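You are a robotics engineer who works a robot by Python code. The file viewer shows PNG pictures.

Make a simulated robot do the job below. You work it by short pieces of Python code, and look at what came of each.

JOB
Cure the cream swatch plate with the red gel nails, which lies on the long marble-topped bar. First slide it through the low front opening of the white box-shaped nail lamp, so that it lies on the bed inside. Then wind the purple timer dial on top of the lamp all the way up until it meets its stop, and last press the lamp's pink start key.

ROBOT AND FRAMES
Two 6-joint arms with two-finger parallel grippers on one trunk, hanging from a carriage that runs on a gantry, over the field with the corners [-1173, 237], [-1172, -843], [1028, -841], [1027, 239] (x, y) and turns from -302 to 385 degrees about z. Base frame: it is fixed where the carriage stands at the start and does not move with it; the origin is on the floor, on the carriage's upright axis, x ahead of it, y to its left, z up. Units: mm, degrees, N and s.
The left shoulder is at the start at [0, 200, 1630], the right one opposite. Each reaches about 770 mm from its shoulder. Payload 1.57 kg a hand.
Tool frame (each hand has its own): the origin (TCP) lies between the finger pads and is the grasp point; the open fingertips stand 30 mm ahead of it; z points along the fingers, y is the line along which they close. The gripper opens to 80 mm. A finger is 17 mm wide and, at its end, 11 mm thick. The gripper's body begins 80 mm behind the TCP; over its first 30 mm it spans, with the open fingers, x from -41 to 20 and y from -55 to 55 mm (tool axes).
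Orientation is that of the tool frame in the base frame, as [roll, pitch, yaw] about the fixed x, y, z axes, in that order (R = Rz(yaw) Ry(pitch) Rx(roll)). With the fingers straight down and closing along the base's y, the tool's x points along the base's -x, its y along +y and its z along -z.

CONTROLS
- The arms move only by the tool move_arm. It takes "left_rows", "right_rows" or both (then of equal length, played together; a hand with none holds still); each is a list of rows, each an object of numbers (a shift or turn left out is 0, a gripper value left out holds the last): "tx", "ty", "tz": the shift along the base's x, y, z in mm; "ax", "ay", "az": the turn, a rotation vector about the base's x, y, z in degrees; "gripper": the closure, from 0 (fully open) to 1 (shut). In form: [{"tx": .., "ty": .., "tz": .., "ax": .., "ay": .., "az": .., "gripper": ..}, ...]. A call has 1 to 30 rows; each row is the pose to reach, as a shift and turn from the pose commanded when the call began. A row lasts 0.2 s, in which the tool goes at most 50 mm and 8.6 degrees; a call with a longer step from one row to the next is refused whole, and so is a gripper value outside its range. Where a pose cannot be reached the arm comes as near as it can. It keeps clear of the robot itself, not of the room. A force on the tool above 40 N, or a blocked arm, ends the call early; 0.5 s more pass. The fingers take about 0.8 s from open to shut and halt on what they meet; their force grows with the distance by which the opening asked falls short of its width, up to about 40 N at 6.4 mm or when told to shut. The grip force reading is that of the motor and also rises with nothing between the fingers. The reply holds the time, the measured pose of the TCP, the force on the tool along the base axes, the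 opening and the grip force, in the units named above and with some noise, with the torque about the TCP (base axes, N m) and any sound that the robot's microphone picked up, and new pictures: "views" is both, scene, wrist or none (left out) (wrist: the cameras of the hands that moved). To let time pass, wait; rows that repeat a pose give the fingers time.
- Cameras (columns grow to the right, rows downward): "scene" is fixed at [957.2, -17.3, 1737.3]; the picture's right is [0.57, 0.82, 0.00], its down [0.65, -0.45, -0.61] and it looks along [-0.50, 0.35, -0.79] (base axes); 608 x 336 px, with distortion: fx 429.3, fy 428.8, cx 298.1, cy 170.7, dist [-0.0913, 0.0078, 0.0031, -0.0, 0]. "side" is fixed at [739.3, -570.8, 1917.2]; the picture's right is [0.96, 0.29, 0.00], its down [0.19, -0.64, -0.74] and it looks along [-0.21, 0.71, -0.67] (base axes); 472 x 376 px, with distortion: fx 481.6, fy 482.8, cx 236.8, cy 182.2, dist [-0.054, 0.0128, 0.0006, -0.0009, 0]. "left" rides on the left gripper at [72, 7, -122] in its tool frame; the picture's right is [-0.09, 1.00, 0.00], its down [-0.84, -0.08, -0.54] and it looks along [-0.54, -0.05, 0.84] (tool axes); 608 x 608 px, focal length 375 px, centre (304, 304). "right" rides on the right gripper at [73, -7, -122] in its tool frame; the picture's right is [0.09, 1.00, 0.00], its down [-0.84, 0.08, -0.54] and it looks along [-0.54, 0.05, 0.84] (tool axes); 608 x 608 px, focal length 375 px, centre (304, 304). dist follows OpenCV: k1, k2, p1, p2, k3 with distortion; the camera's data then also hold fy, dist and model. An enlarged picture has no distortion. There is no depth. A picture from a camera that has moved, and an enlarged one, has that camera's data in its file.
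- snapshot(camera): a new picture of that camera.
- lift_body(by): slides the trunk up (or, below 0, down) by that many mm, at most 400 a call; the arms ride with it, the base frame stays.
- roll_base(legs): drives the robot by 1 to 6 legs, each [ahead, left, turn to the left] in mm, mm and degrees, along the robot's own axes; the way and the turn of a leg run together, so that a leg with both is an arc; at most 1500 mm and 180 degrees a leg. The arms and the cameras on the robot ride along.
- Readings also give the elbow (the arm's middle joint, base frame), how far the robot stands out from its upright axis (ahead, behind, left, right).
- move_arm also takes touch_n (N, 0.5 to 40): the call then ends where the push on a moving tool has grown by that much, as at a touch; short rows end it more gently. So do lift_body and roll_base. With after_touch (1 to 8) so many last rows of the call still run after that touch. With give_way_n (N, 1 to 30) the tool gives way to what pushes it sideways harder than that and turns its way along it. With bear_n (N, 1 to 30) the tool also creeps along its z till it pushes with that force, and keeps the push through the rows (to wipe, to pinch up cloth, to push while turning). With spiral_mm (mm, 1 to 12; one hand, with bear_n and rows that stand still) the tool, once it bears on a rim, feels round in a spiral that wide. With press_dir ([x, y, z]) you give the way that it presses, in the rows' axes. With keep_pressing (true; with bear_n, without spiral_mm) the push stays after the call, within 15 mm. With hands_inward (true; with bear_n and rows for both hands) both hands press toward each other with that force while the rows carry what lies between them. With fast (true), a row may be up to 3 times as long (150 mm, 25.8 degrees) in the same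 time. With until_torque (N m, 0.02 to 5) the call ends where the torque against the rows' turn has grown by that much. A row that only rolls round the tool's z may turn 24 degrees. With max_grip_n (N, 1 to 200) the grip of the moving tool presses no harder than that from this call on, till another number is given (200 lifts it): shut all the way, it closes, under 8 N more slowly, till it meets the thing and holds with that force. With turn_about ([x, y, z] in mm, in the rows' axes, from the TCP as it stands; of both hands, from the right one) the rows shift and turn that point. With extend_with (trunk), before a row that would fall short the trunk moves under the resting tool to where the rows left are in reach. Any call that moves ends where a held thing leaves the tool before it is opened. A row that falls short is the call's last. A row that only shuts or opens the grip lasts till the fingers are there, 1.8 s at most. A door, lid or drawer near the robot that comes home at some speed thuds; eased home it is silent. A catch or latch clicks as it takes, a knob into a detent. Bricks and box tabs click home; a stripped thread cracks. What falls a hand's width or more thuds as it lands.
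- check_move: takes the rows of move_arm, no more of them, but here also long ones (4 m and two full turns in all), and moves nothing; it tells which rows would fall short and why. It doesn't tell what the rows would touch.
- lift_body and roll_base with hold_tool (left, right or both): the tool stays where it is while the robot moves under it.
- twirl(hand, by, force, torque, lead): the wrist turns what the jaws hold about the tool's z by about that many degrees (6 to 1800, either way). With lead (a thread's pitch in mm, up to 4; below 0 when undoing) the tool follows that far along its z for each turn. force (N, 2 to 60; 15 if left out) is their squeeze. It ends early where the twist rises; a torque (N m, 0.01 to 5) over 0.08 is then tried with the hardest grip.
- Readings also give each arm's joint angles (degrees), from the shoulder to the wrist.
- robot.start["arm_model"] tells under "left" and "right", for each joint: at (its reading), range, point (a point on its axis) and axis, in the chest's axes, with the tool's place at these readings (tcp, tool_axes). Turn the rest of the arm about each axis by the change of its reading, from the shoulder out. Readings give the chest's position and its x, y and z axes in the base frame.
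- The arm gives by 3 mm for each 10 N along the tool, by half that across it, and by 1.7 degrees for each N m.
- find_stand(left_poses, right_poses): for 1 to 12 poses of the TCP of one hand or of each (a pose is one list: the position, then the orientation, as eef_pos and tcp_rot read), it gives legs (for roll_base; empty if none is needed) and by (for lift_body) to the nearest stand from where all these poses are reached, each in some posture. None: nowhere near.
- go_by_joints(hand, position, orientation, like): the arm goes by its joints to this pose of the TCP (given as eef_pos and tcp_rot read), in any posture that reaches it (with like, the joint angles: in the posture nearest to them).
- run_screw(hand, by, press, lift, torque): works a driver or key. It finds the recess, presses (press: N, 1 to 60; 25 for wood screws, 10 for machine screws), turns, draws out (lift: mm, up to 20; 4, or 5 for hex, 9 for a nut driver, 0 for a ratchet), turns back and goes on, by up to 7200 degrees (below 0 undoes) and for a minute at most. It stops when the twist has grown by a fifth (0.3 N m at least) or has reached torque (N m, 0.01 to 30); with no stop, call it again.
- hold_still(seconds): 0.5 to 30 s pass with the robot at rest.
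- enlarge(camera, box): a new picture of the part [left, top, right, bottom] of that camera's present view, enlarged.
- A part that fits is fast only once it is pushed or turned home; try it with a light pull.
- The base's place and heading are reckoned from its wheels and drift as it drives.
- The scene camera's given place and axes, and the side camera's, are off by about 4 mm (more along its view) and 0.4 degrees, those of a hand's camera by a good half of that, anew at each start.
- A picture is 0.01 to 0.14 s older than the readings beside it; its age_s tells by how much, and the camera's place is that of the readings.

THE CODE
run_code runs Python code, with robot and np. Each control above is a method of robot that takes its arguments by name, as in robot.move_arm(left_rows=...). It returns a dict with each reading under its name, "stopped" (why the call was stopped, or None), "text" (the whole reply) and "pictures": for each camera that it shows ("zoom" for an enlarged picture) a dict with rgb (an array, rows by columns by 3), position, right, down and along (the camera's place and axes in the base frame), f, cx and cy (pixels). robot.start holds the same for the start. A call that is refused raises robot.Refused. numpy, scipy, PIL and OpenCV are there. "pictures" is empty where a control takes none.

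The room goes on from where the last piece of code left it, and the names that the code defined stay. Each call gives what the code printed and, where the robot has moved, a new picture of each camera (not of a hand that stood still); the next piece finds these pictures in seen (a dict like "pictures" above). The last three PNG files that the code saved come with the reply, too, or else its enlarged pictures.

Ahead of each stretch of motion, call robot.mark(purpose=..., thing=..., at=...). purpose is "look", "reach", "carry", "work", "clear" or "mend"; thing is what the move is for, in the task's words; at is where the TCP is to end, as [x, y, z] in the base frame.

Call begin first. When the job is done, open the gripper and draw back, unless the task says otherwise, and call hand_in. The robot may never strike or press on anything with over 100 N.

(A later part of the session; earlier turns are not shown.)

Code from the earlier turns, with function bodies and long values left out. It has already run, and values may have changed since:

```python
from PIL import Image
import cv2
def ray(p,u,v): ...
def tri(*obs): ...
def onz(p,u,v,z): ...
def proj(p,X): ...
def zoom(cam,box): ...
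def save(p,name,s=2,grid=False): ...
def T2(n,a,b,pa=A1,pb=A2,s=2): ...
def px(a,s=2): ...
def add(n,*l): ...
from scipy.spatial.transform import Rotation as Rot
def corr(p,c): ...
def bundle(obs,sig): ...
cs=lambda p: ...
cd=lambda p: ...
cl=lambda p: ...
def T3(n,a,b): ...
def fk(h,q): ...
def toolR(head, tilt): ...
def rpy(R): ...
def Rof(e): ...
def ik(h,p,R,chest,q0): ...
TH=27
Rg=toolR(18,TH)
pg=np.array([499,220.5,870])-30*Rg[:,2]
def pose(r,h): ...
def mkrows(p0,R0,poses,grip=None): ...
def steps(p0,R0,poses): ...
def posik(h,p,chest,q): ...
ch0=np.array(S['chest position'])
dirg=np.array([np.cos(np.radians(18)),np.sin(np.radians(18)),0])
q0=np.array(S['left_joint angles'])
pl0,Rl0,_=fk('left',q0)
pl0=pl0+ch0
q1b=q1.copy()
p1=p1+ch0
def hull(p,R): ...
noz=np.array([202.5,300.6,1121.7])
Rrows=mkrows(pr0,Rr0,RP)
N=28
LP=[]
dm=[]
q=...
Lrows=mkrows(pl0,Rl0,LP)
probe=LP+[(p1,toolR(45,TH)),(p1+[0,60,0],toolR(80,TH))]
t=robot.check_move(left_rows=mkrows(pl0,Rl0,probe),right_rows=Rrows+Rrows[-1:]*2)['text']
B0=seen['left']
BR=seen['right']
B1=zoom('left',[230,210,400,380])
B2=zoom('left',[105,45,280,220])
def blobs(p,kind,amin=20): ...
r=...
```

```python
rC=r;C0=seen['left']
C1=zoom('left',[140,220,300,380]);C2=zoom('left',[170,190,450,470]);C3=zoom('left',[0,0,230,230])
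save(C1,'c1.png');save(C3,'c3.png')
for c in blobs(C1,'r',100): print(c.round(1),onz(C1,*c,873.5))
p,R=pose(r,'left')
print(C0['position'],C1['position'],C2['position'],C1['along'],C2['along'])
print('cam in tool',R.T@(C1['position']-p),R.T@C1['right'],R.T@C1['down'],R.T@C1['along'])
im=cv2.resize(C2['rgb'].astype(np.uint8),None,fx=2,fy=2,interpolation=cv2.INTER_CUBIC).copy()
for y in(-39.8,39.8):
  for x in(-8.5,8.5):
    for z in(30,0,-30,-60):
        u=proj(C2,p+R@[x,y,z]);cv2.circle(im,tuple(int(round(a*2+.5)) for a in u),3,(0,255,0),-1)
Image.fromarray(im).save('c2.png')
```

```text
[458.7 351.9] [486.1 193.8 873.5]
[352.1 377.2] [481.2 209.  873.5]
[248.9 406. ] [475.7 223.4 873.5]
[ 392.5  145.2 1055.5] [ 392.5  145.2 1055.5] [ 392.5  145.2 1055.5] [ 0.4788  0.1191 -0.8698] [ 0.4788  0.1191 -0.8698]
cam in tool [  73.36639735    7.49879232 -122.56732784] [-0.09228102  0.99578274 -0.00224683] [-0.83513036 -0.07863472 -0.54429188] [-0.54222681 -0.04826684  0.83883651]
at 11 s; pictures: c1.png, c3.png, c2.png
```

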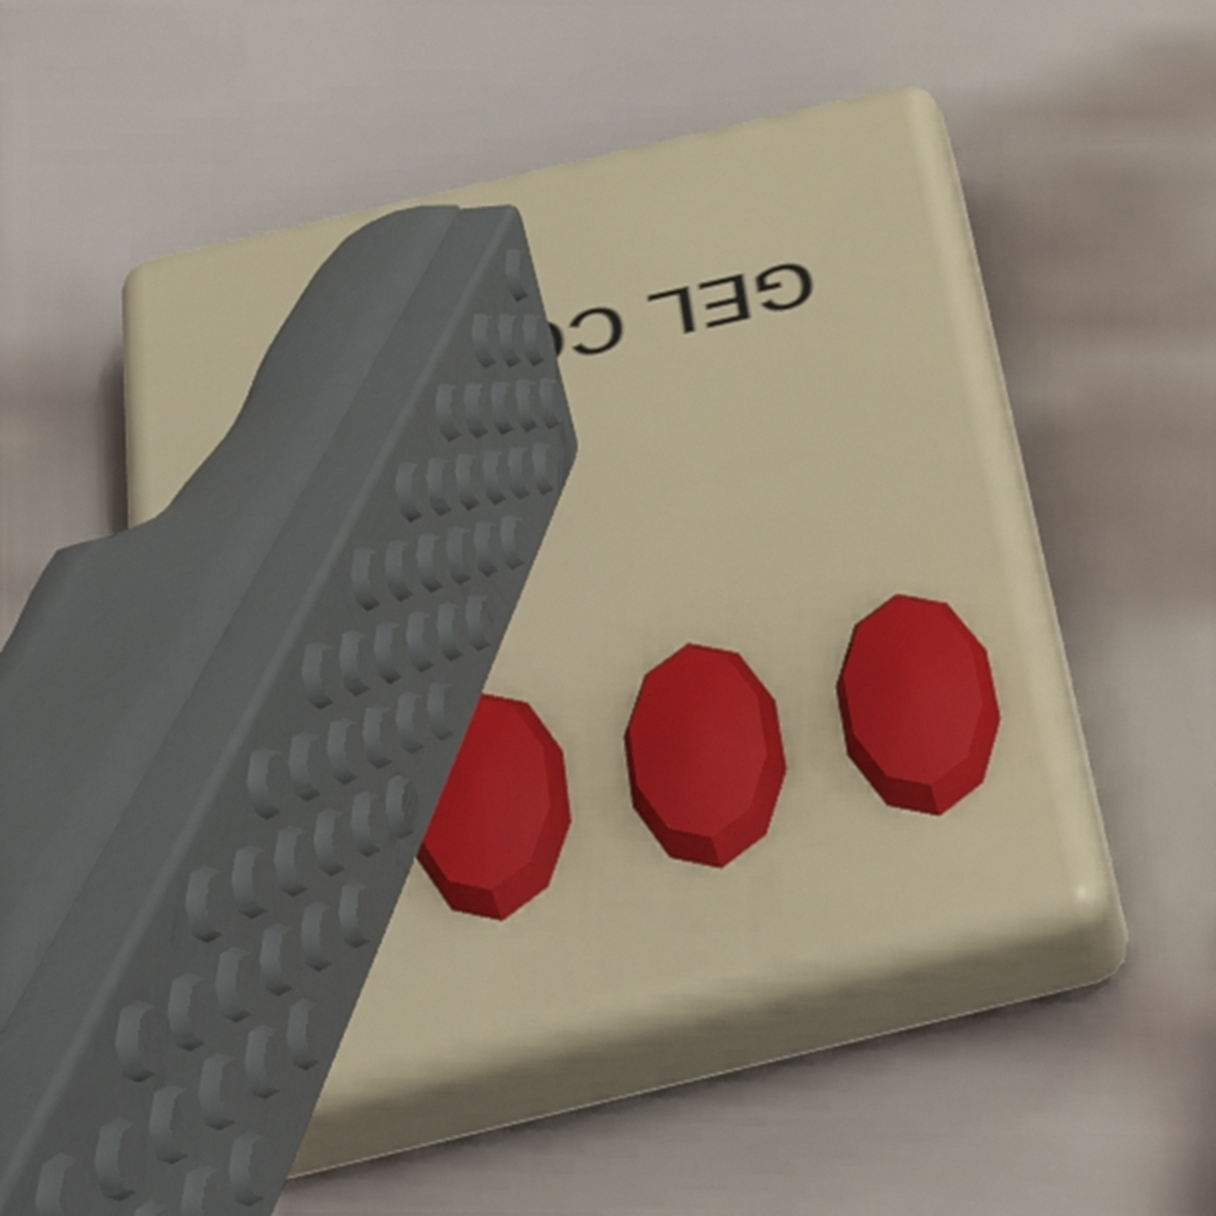

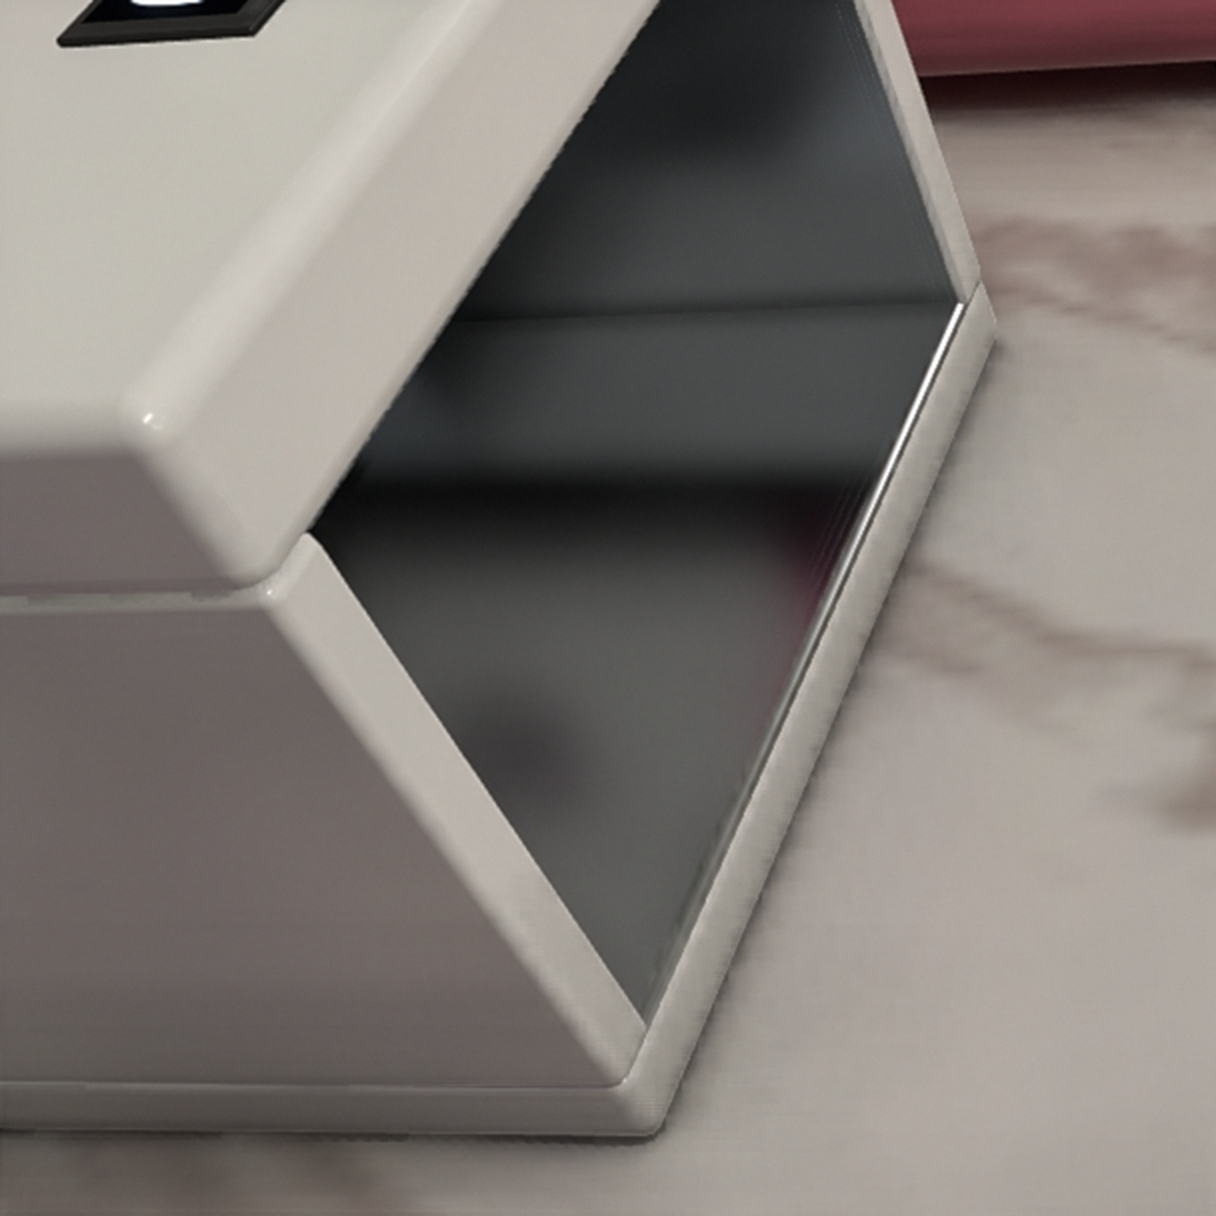

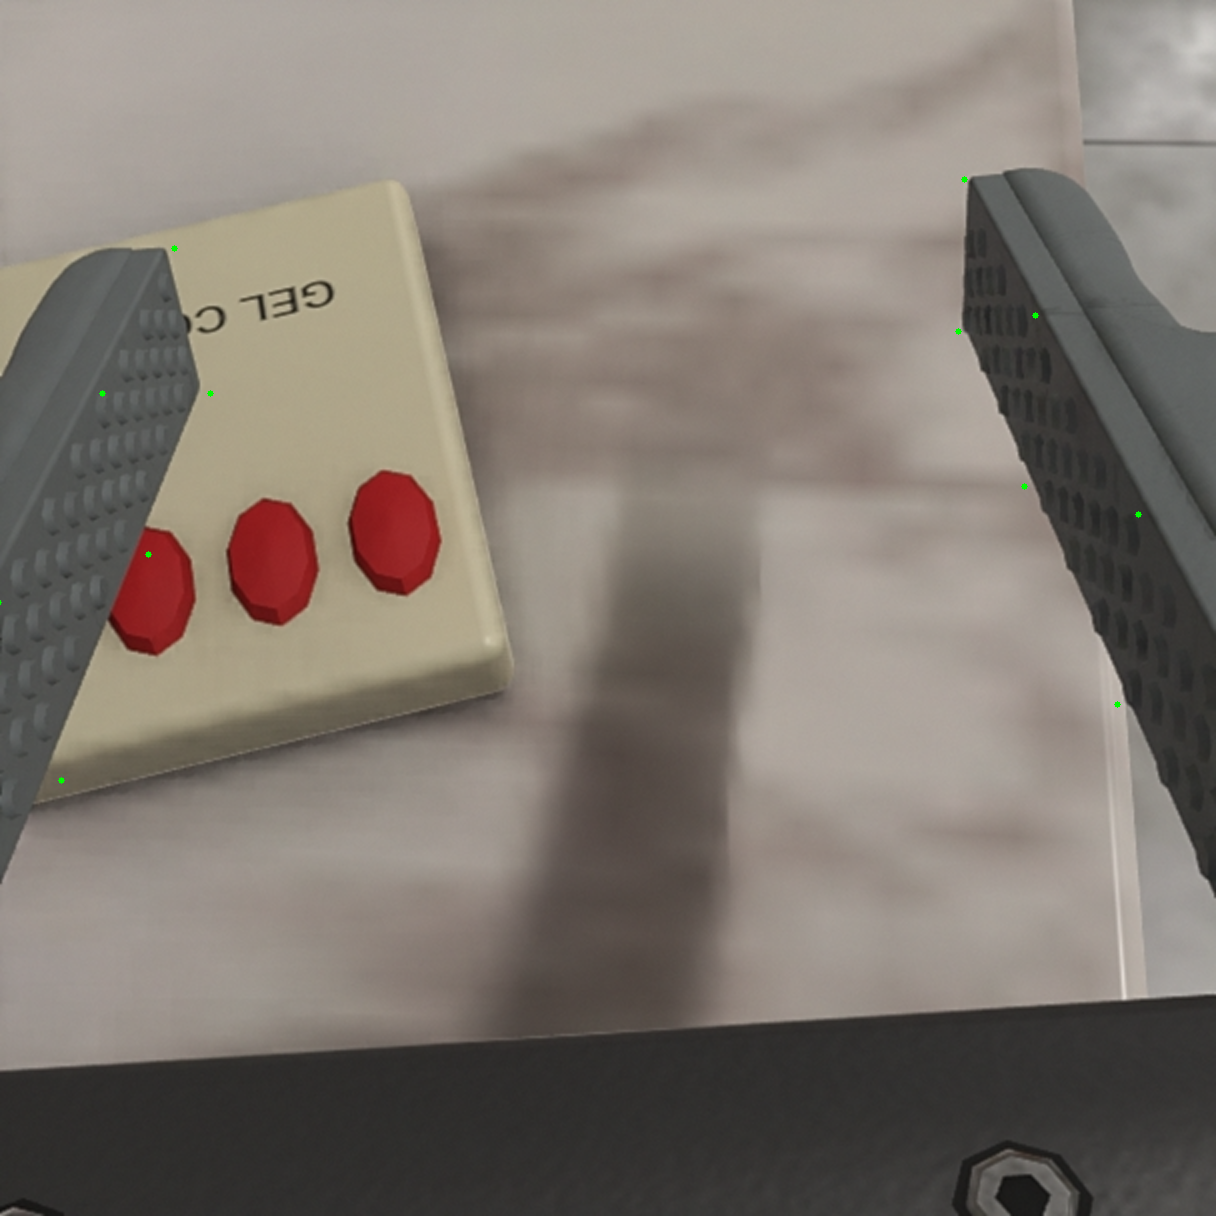

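```python
from scipy.spatial.transform import Slerp
def ease(s): return s*s*(3-2*s)
def bez(P_,s):
    P_=[np.array(a,float) for a in P_]
    while len(P_)>1: P_=[(1-s)*a+s*b for a,b in zip(P_,P_[1:])]
    return P_[0]
def slerp(Ra,Rb,s): return Slerp([0,1],Rot.from_matrix([Ra,Rb]))(min(1,max(0,s))).as_matrix()
p0=np.array([465.2,163.0,933.4]);R0=Rof([-179.8,-62.3,7.7])
pc=np.array([497.9,223.1])
pg=np.r_[pc,870]+2*dirg-30*Rg[:,2]
pp=pg+[0,0,21]-3*dirg
N=8
Ps=[(bez([p0,[467,208,925],pp],ease(i/N)),slerp(R0,Rg,ease(i/N))) for i in range(1,N+1)]
robot.mark(purpose='reach',thing='cream swatch plate with the red gel nails',at=pg.round(0).tolist())
r=robot.move_arm(left_rows=mkrows(p0,R0,Ps));print(pp,r['text'])
D1=zoom('left',[170,170,450,450]);save(D1,'d1.png')
for c in blobs(D1,'r',100): print(c.round(1),onz(D1,*c,873.5))
```

```text
[471.52701666 214.53089826 904.61971499] time: 13.0
left_eef_pos: [472.3, 212.7, 905.2]
left_tcp_rot: [-180.0, -62.8, 17.8]
left_wrist_force: [-0.2, 0.5, 0.2]
left_wrist_torque: [0.01, 0.01, 0.01]
left_gripper_width: 79.6
left_gripper_force: 0.0
left_joint angles: [-18.2, -26.2, 0.0, 90.8, 101.1, 32.3, 95.2]
left_elbow: [91.8, 215.3, 1140.2]
right_eef_pos: [550.7, -218.3, 796.3]
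right_tcp_rot: [179.9, -0.1, 139.6]
right_wrist_force: [0.1, 0.1, -0.1]
right_wrist_torque: [0.03, -0.01, -0.01]
right_gripper_width: 79.9
right_gripper_force: 0.0
right_joint angles: [0.1, 31.7, 0.0, 22.9, 0.2, -54.6, 40.2]
right_elbow: [379.8, -216.7, 1183.5]
left joints allow a turn about the tool's z of: [260.0, -70.0]
trunk travel left (down, up): [-424.0, 212.0]
robot x, y, heading: [189.8, -19.5, 0.1]
stands out: [405.0, 168.0, 290.0, 263.0]
chest position: [191.4, -19.1, 1424.9]
chest axes: [[1.0, 0.0, 0.0], [0.0, 1.0, 0.0], [0.0, 0.0, 1.0]]
[406.3 297.1] [487.  194.8 873.5]
[332.5 308. ] [481.  209.4 873.5]
[258.1 313.7] [476.1 224.6 873.5]
[183.9 319.5] [471.2 239.8 873.5]
at 13 s; pictures: scene, left, side, d1.png
```

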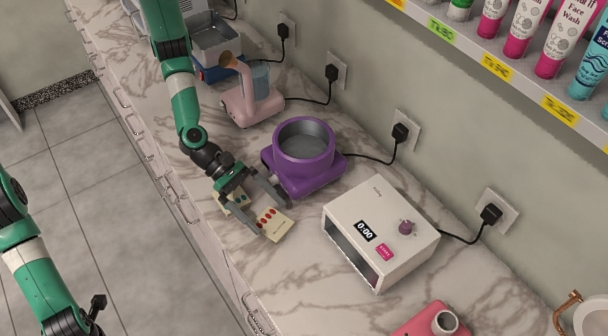

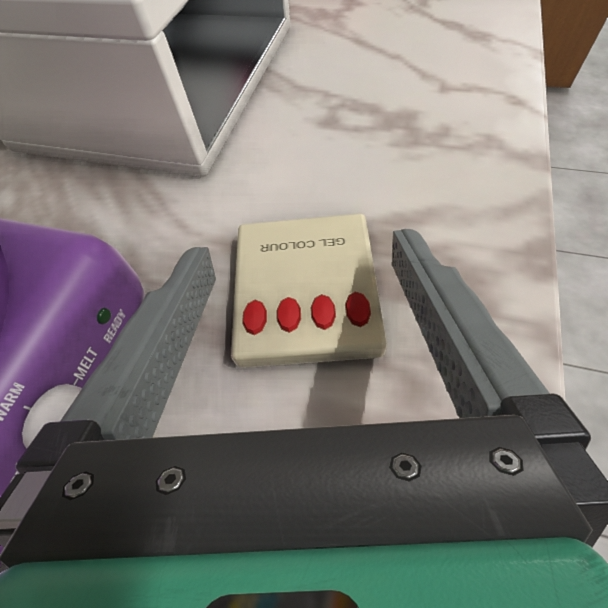

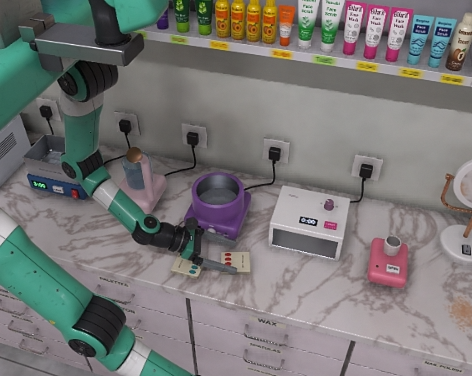

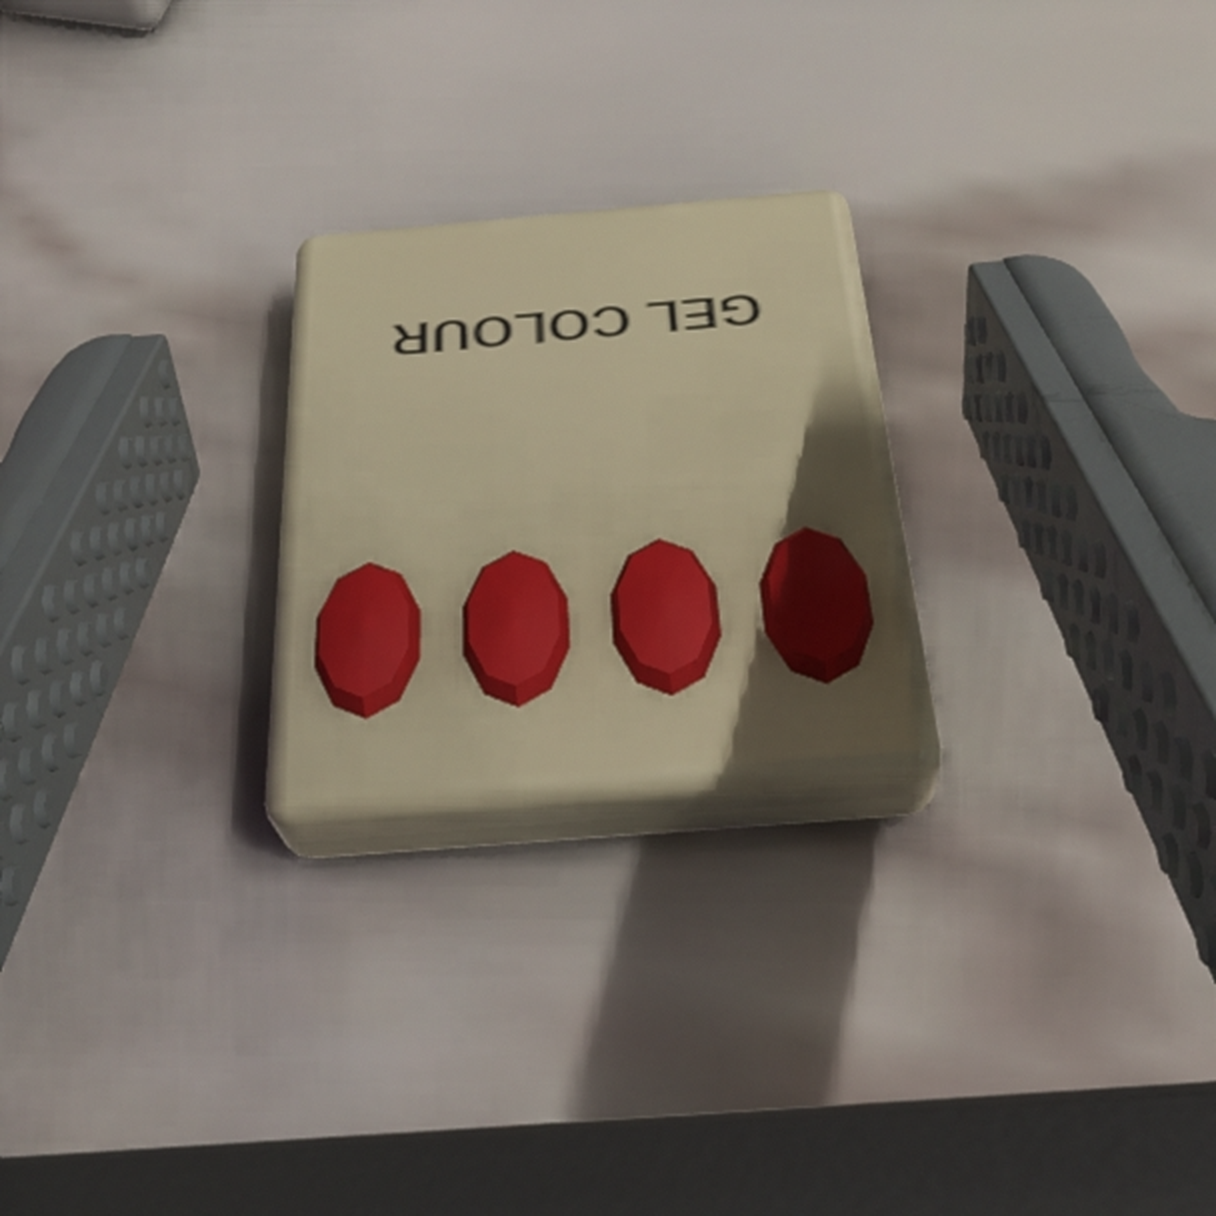

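```python
lat=np.array([-dirg[1],dirg[0],0])
d=2.2*lat+2.5*dirg+[0,0,-21.3]
rows=[dict(tx=d[0]*min(1,s_*1.8),ty=d[1]*min(1,s_*1.8),tz=d[2]*s_) for s_ in (.22,.45,.68,.88,1)]
robot.mark(purpose='reach',thing='cream swatch plate with the red gel nails',at=pg.round(0).tolist())
r=robot.move_arm(left_rows=rows,touch_n=4)
def show(r): print({k:r.get(k) for k in('stopped','time','left_eef_pos','left_tcp_rot','left_wrist_force','left_wrist_torque','left_gripper_width','left_gripper_force','left_joint angles','left_elbow','chest position')})
show(r)
if r['stopped'] is None:
    r=robot.move_arm(left_rows=[{'gripper':0.25}],max_grip_n=30);print(r['text'])
```

```text
{'stopped': None, 'time': 14.4, 'left_eef_pos': [473.5, 217.0, 885.4], 'left_tcp_rot': [-179.9, -63.0, 17.9], 'left_wrist_force': [-0.2, -0.5, -0.4], 'left_wrist_torque': [-0.01, -0.03, -0.04], 'left_gripper_width': 79.6, 'left_gripper_force': 0.0, 'left_joint angles': [-15.8, -23.9, 0.0, 83.8, 92.5, 29.7, 104.0], 'left_elbow': [100.5, 209.1, 1133.7], 'chest position': [191.4, -19.1, 1424.9]}
time: 15.3
left_eef_pos: [474.0, 217.9, 883.4]
left_tcp_rot: [-180.0, -63.0, 17.9]
left_wrist_force: [0.4, -0.5, 0.4]
left_mean force: [-0.15, -0.07, 0.24]
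left_wrist_torque: [0.0, 0.02, -0.03]
left_gripper_width: 68.6
left_gripper_force: 27.3
left_joint angles: [-15.8, -23.8, 0.0, 83.5, 92.2, 29.7, 104.4]
left_elbow: [102.3, 206.6, 1137.6]
right_eef_pos: [550.7, -218.3, 796.2]
right_tcp_rot: [179.9, -0.1, 139.6]
right_wrist_force: [0.2, -0.1, -0.7]
right_mean force: [-0.15, -0.1, 0.04]
right_wrist_torque: [-0.02, -0.04, -0.01]
right_gripper_width: 79.9
right_gripper_force: 0.0
right_joint angles: [0.1, 31.7, 0.0, 22.9, 0.2, -54.6, 40.2]
right_elbow: [379.8, -216.7, 1183.5]
left joints allow a turn about the tool's z of: [270.0, -70.0]
trunk travel left (down, up): [-424.0, 212.0]
robot x, y, heading: [189.8, -19.5, 0.1]
stands out: [405.0, 158.0, 288.0, 263.0]
chest position: [191.4, -19.1, 1424.8]
chest axes: [[1.0, 0.0, 0.0], [0.0, 1.0, 0.0], [0.0, 0.0, 1.0]]
at 15 s; pictures: scene, left, side
```

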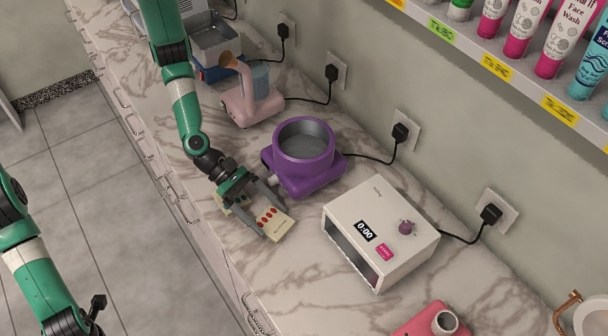

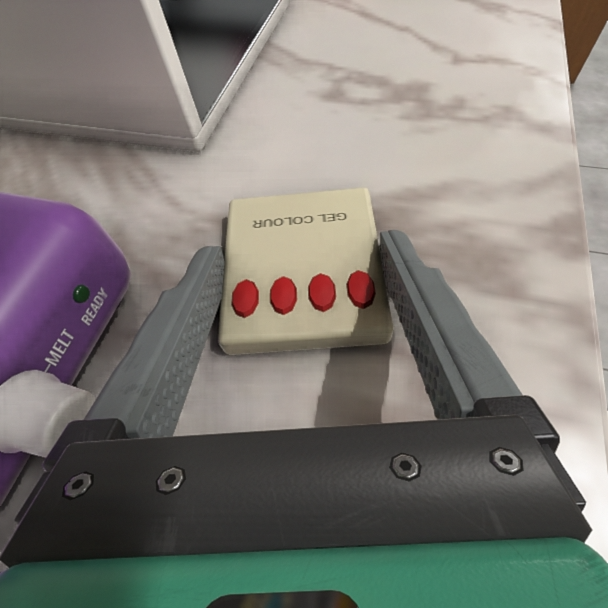

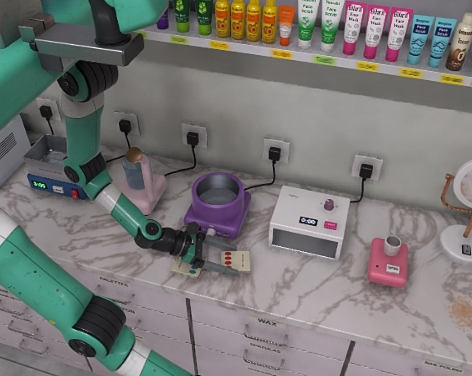

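```python
E0=zoom('left',[170,170,450,450]);rG=r
p0,R0=pose(r,'left');ch=np.array(r['chest position'])
N=10;pe=np.array([466,196,906.])
Ps=[(bez([p0,p0+[0,0,26],pe+[2,5,0],pe],ease(i/N)*.7+.3*i/N),Rot.from_euler('z',40*ease(max(0,(i-1.5)/(N-1.5))),degrees=True).as_matrix()@R0) for i in range(1,N+1)]
q=r['left_joint angles'];dm=[]
for p,R in Ps:
    q,e=ik('left',p,R,ch,q);dm.append((round(np.linalg.norm(fk('left',q)[2][3]+ch-noz)),e))
print(dm,steps(p0,R0,Ps))
rows=mkrows(p0,R0,Ps);t=robot.check_move(left_rows=rows)['text'];print(t)
if t.startswith('every') and min(dm)[0]>100:
    robot.mark(purpose='carry',thing='cream swatch plate with the red gel nails',at=[669,357,894])
    r=robot.move_arm(left_rows=rows);show(r)
    E1=zoom('left',[170,170,450,450])
    print(blobs(E0,'r',100),blobs(E1,'r',100))
```

```text
[(140, 0.0), (140, 0.0), (131, 0.0), (116, 0.0), (104, 0.0), (102, 0.0), (108, 0.0), (120, 0.0), (129, 0.0), (133, 0.0)] (np.float64(5.5702443846181025), np.float64(7.001831874618363))
every row is in reach
{'stopped': None, 'time': 17.7, 'left_eef_pos': [464.1, 193.8, 906.0], 'left_tcp_rot': [179.9, -63.1, 57.9], 'left_wrist_force': [0.4, 0.3, -0.3], 'left_wrist_torque': [-0.02, 0.0, -0.04], 'left_gripper_width': 68.6, 'left_gripper_force': 27.4, 'left_joint angles': [-43.3, -2.7, 0.0, 72.5, 118.9, 90.3, 113.0], 'left_elbow': [204.3, 167.6, 1116.8], 'chest position': [191.4, -19.2, 1424.9]}
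[array([407.96470588, 255.85310924]), array([329.65139032, 265.89933059]), array([246.06131579, 272.41131579]), array([163.51846859, 278.52332165])] [array([412.94488606, 258.67302597]), array([329.69858065, 265.64851613]), array([246.44609665, 272.09771641]), array([163.86697497, 277.97742111])]
at 18 s; pictures: scene, left, side, 054_zoom.png, 057_zoom.png
```

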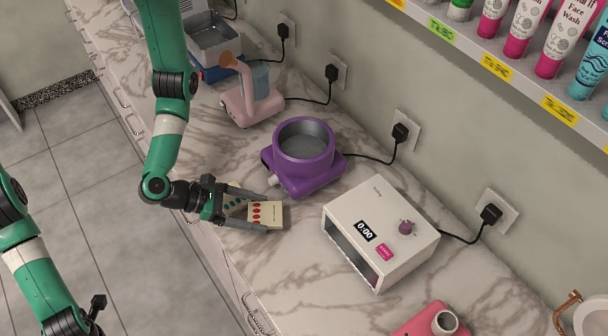

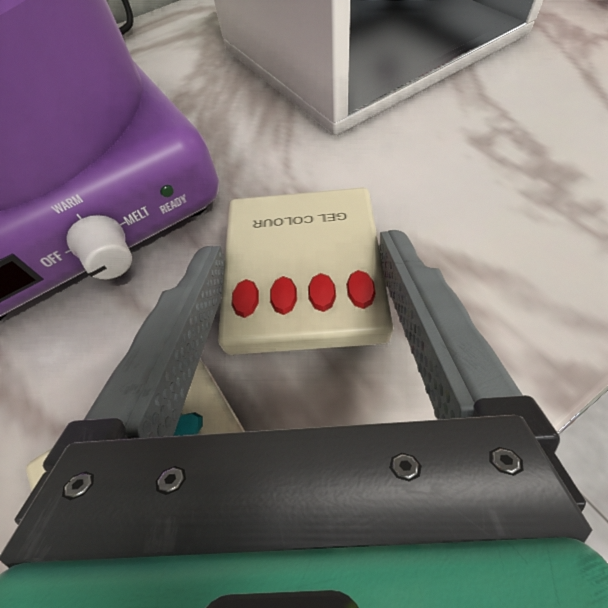

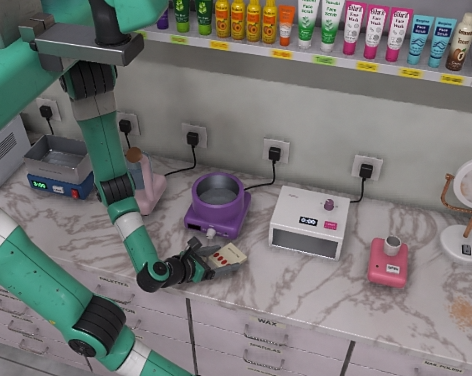

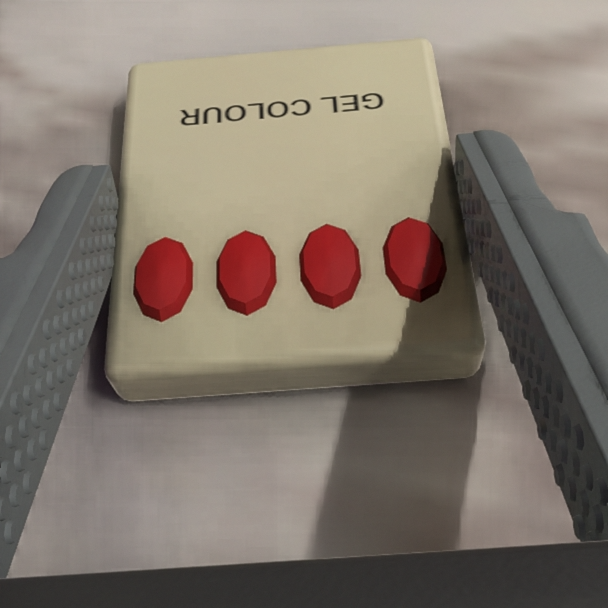

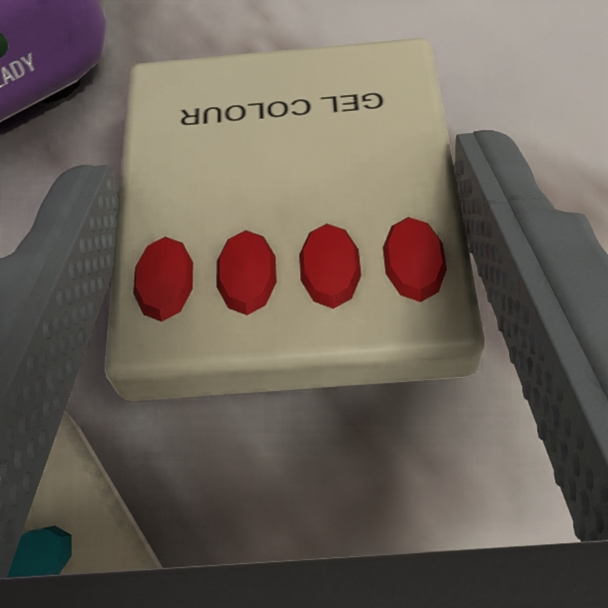

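```python
F0=zoom('left',[310,0,560,150]);rF=r
robot.mark(purpose='carry',thing='cream swatch plate with the red gel nails',at=[669,357,894])
r=robot.roll_base(legs=[[210,21,0]]);show(r);print(r['robot x, y, heading'])
H0=robot.snapshot(camera='left');print(H0.keys());H0=H0['pictures']['left'];save(H0,'h0.png');save(F0,'f0.png')
```

```text
{'stopped': None, 'time': 19.8, 'left_eef_pos': [671.7, 216.6, 906.1], 'left_tcp_rot': [-180.0, -63.0, 57.8], 'left_wrist_force': [-0.5, -0.4, -0.4], 'left_wrist_torque': [0.02, 0.01, -0.01], 'left_gripper_width': 68.6, 'left_gripper_force': 27.8, 'left_joint angles': [-43.1, -2.7, 0.0, 72.6, 119.0, 90.1, 112.8], 'left_elbow': [411.4, 189.9, 1124.6], 'chest position': [398.6, 2.9, 1424.8]}
[396.7, 4.9, 0.1]
dict_keys(['stopped', 'text', 'taken', 'pictures'])
at 20 s; pictures: scene, right, left, side, h0.png, f0.png
```

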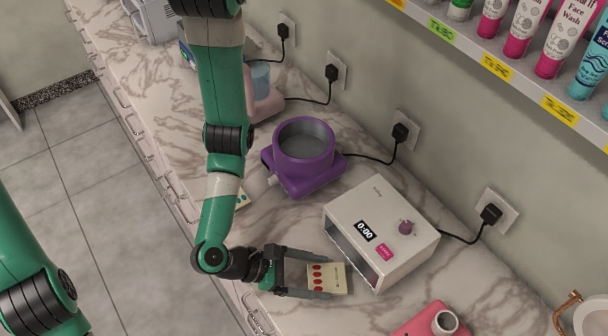

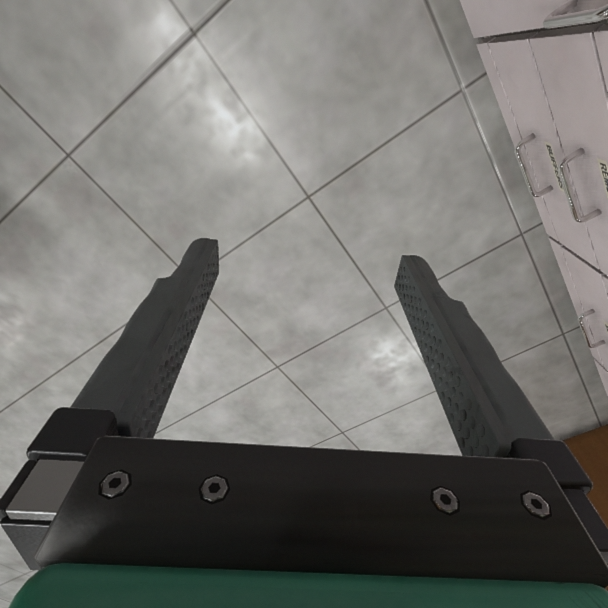

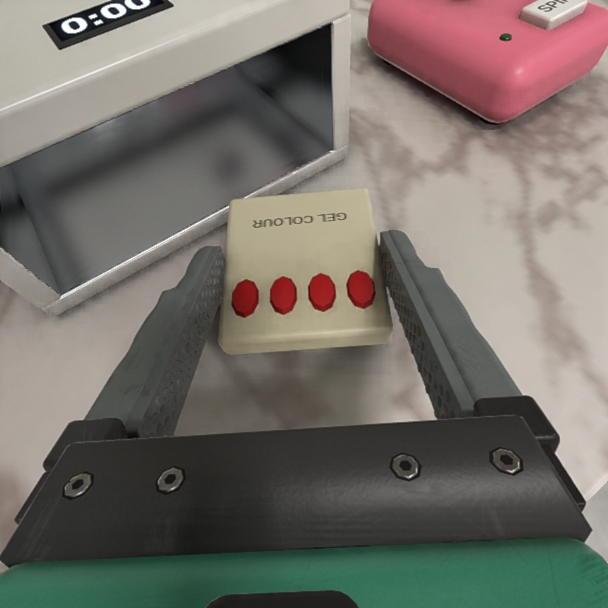

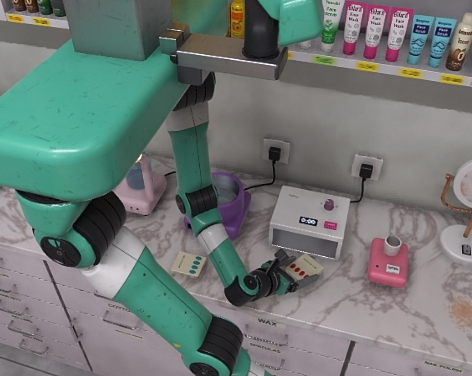

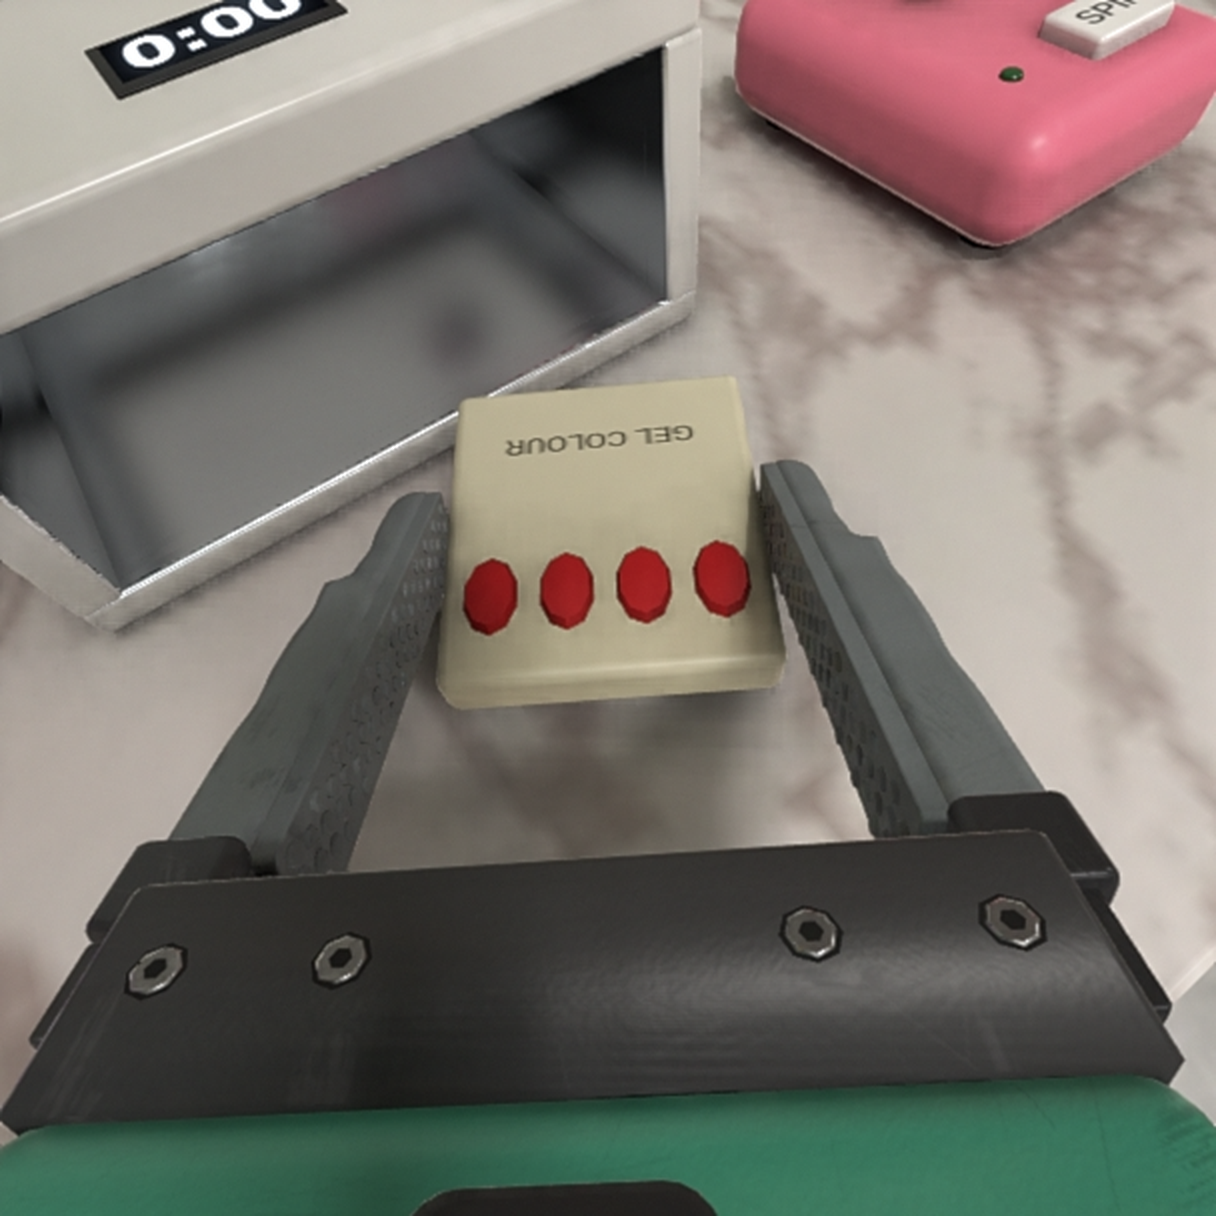

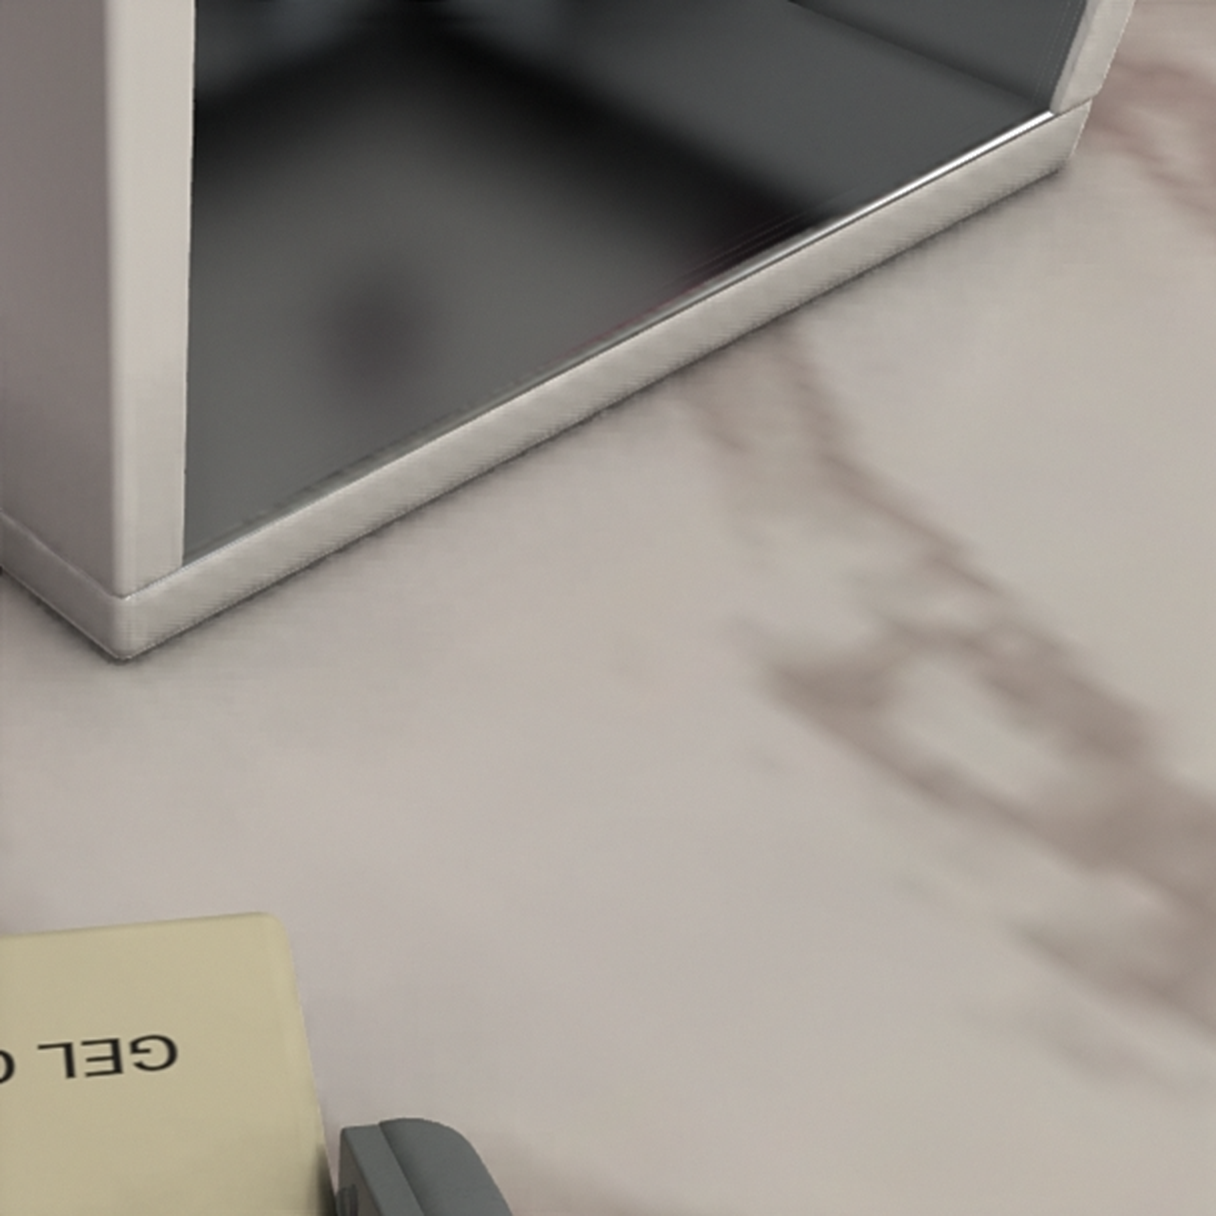

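```python
def ony(p,u,v,y):
    o,d=ray(p,u,v);return (o+d*(y-o[1])/d[1]).round(1)
print('botFL',onz(H0,*px((112,632)),860),'botFR',onz(H0,*px((693,316)),860))
print('F: botFL',onz(F0,*px((122,659)),860),onz(F0,*px((1068,167)),860))
yf=(onz(H0,*px((112,632)),860)[1]+onz(H0,*px((693,316)),860)[1])/2-0.7
for n,a in dict(oBL=(120,591),oBR=(667,301),oTR=(664,47),topedge=(0,335),topedge2=(330,191),top=(0,218),bed=(300,497)).items(): print(n,ony(H0,*px(a),yf))
print('oBR tri',tri((H0,*px((667,301))),(F0,*px((1053,112))),(C3,*px((962,303)))))
print('oBL tri',tri((H0,*px((120,591))),(F0,*px((183,564))),(C3,*px((646,1025)))))
print('disp corner',tri((H0,*px((121,99))),(C3,*px((256,36))),(B2,*px((849,499)))),onz(H0,*px((121,99)),958.5))
pG,RG=pose(rG,'left')
cc=[onz(E0,*a,872) for a in [(130,66),(431,39),(485,345),(104,372)]];print(cc,(np.mean(cc,0)-pG)@dirg,(np.mean(cc,0)-pG)@lat)
J1=zoom('scene',[225,225,365,315]);save(J1,'j1.png')
p,R=pose(r,'left');im=np.array(Image.open('j1.png'))
for x in(-8.5,8.5):
  for y in (-34,34):
    for z in(30,0,-30,-60,-80):
        u=proj(cs(J1),p+R@[x,y,z]+[1,-3,0]);cv2.circle(im,tuple(int(round(a*2+.5)) for a in u),3,(255,255,0),-1)
Image.fromarray(im).save('j1.png')
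```

```text
botFL [569.4 311.5 860. ] botFR [763.8 311.4 860. ]
F: botFL [566.2 311.2 860. ] [760.7 310.3 860. ]
oBL [579.5 310.8 872.1]
oBR [753.1 310.8 871.5]
oTR [753.4 310.8 939.8]
topedge [601.9 310.8 940.3]
topedge2 [668.9 310.8 940.3]
top [615.2 310.8 957.4]
bed [629.4 310.8 871.5]
oBR tri (array([753.7, 311.6, 870.3]), [0.3, 1.0, 0.9])
oBL tri (array([578.6, 311.9, 869.6]), [1.0, 1.3, 1.3])
disp corner (array([643.8, 333.9, 958.9]), [1.0, 0.9, 1.5]) [643.1 332.9 958.5]
[array([525., 272., 872.]), array([545.9, 206.1, 872. ]), array([472.4, 182.6, 872. ]), array([451.4, 248.4, 872. ])] 26.36435386184811 1.2911605040652165
at 20 s; pictures: j1.png
```

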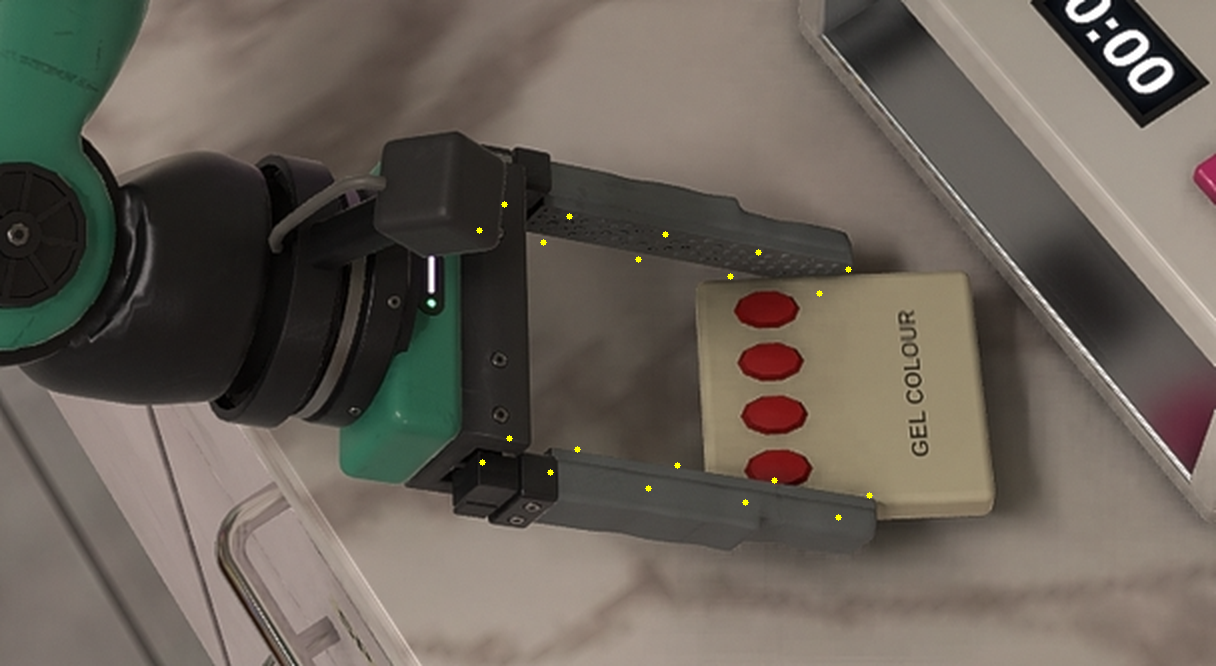

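```python
p0,R0=pose(r,'left');ch=np.array(r['chest position'])
pe=np.array([666.5,355.5,898.3]);N=18;Ps=[]
for i in range(1,N+1):
    s_=i/N;u=.75*ease(s_)+.25*s_
    y=p0[1]+(pe[1]-p0[1])*u;w=ease(min(1,i/9))
    Ps.append((np.array([p0[0]+(pe[0]-p0[0])*w,y,p0[2]+(pe[2]-p0[2])*ease(min(1,i/12))]),Rot.from_euler('z',32.1*w,degrees=True).as_matrix()@R0))
q=r['left_joint angles']
for p,R in Ps[::3]+Ps[-1:]:
    q,e=ik('left',p,R,ch,q);print(p.round(0),q,e)
rows=mkrows(p0,R0,Ps);t=robot.check_move(left_rows=rows)['text'];print(t,steps(p0,R0,Ps))
if t.startswith('every'):
    robot.mark(purpose='carry',thing='cream swatch plate with the red gel nails',at=[666,356,894])
    r=robot.move_arm(left_rows=rows);show(r)
```

```text
[672. 219. 906.] [-42.4  -2.5   0.   72.2 119.1  90.4 113.1] 0.0
[670. 237. 904.] [-36.9   3.6   0.   64.7 121.8  95.1 117.6] 0.0
[667. 265. 901.] [-28.4  11.    0.   53.8 124.9  97.9 123.6] 0.0
[666. 297. 899.] [-21.7  11.1   0.   52.9 123.7  95.5 122.9] 0.0
[666. 326. 898.] [-16.    8.9   0.   55.9 121.   91.6 119.5] 0.0
[666. 348. 898.] [-11.6   7.7   0.   57.6 119.1  88.4 117.1] 0.0
[666. 356. 898.] [-10.1   7.4   0.   58.1 118.5  87.2 116.3] 0.0
every row is in reach (np.float64(10.606670790635338), np.float64(5.327983539094657))
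{'stopped': None, 'time': 23.7, 'left_eef_pos': [665.4, 356.4, 896.1], 'left_tcp_rot': [180.0, -63.1, 90.1], 'left_wrist_force': [-0.8, -0.2, -0.7], 'left_wrist_torque': [-0.04, -0.04, 0.0], 'left_gripper_width': 68.6, 'left_gripper_force': 27.4, 'left_joint angles': [-10.1, 7.5, 0.0, 57.8, 118.5, 87.1, 116.4], 'left_elbow': [470.0, 191.2, 1130.0], 'chest position': [399.0, 3.0, 1424.9]}
at 24 s; pictures: scene, left, side
```

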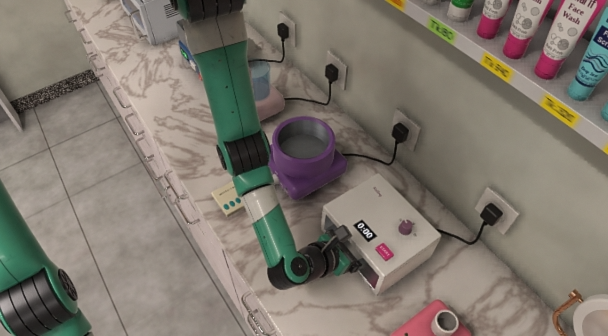

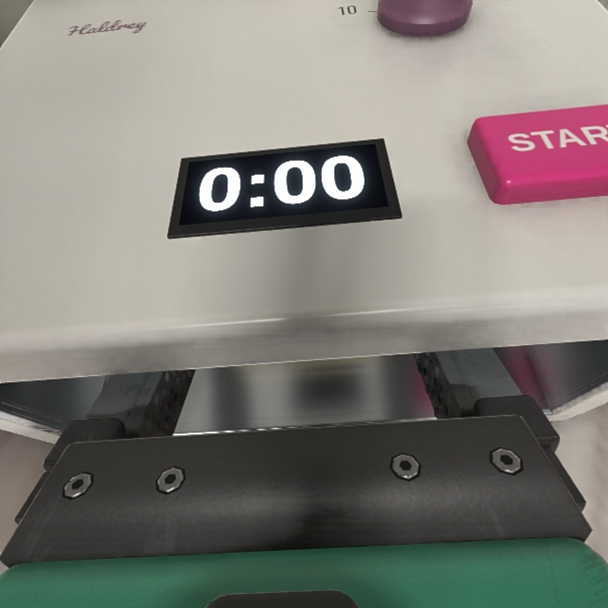

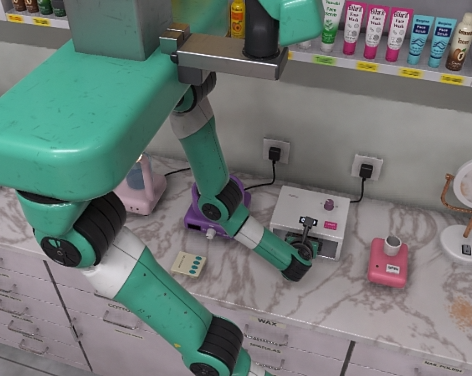

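```python
K0=seen['left'];rK=r
K1=zoom('left',[320,0,500,90]);save(K1,'k1.png')
robot.mark(purpose='carry',thing='cream swatch plate with the red gel nails',at=[666,356,894])
r=robot.move_arm(left_rows=[{'tz':-z} for z in (1,2,3,3.8)],touch_n=2);show(r)
```

```text
{'stopped': "stopped in row 4 (left hand): the force on the tool changed by as much as was asked; the commanded pose now lies on the row's line, as far along as the tool got", 'time': 25.0, 'left_eef_pos': [667.0, 357.2, 896.1], 'left_tcp_rot': [-179.9, -63.1, 90.0], 'left_wrist_force': [-0.4, -0.8, 1.2], 'left_wrist_torque': [-0.01, 0.03, 0.03], 'left_gripper_width': 68.6, 'left_gripper_force': 27.3, 'left_joint angles': [-10.0, 7.8, 0.0, 57.0, 118.4, 86.7, 116.8], 'left_elbow': [470.9, 187.9, 1130.5], 'chest position': [399.1, 3.0, 1424.8]}
at 25 s; pictures: scene, side, k1.png
```

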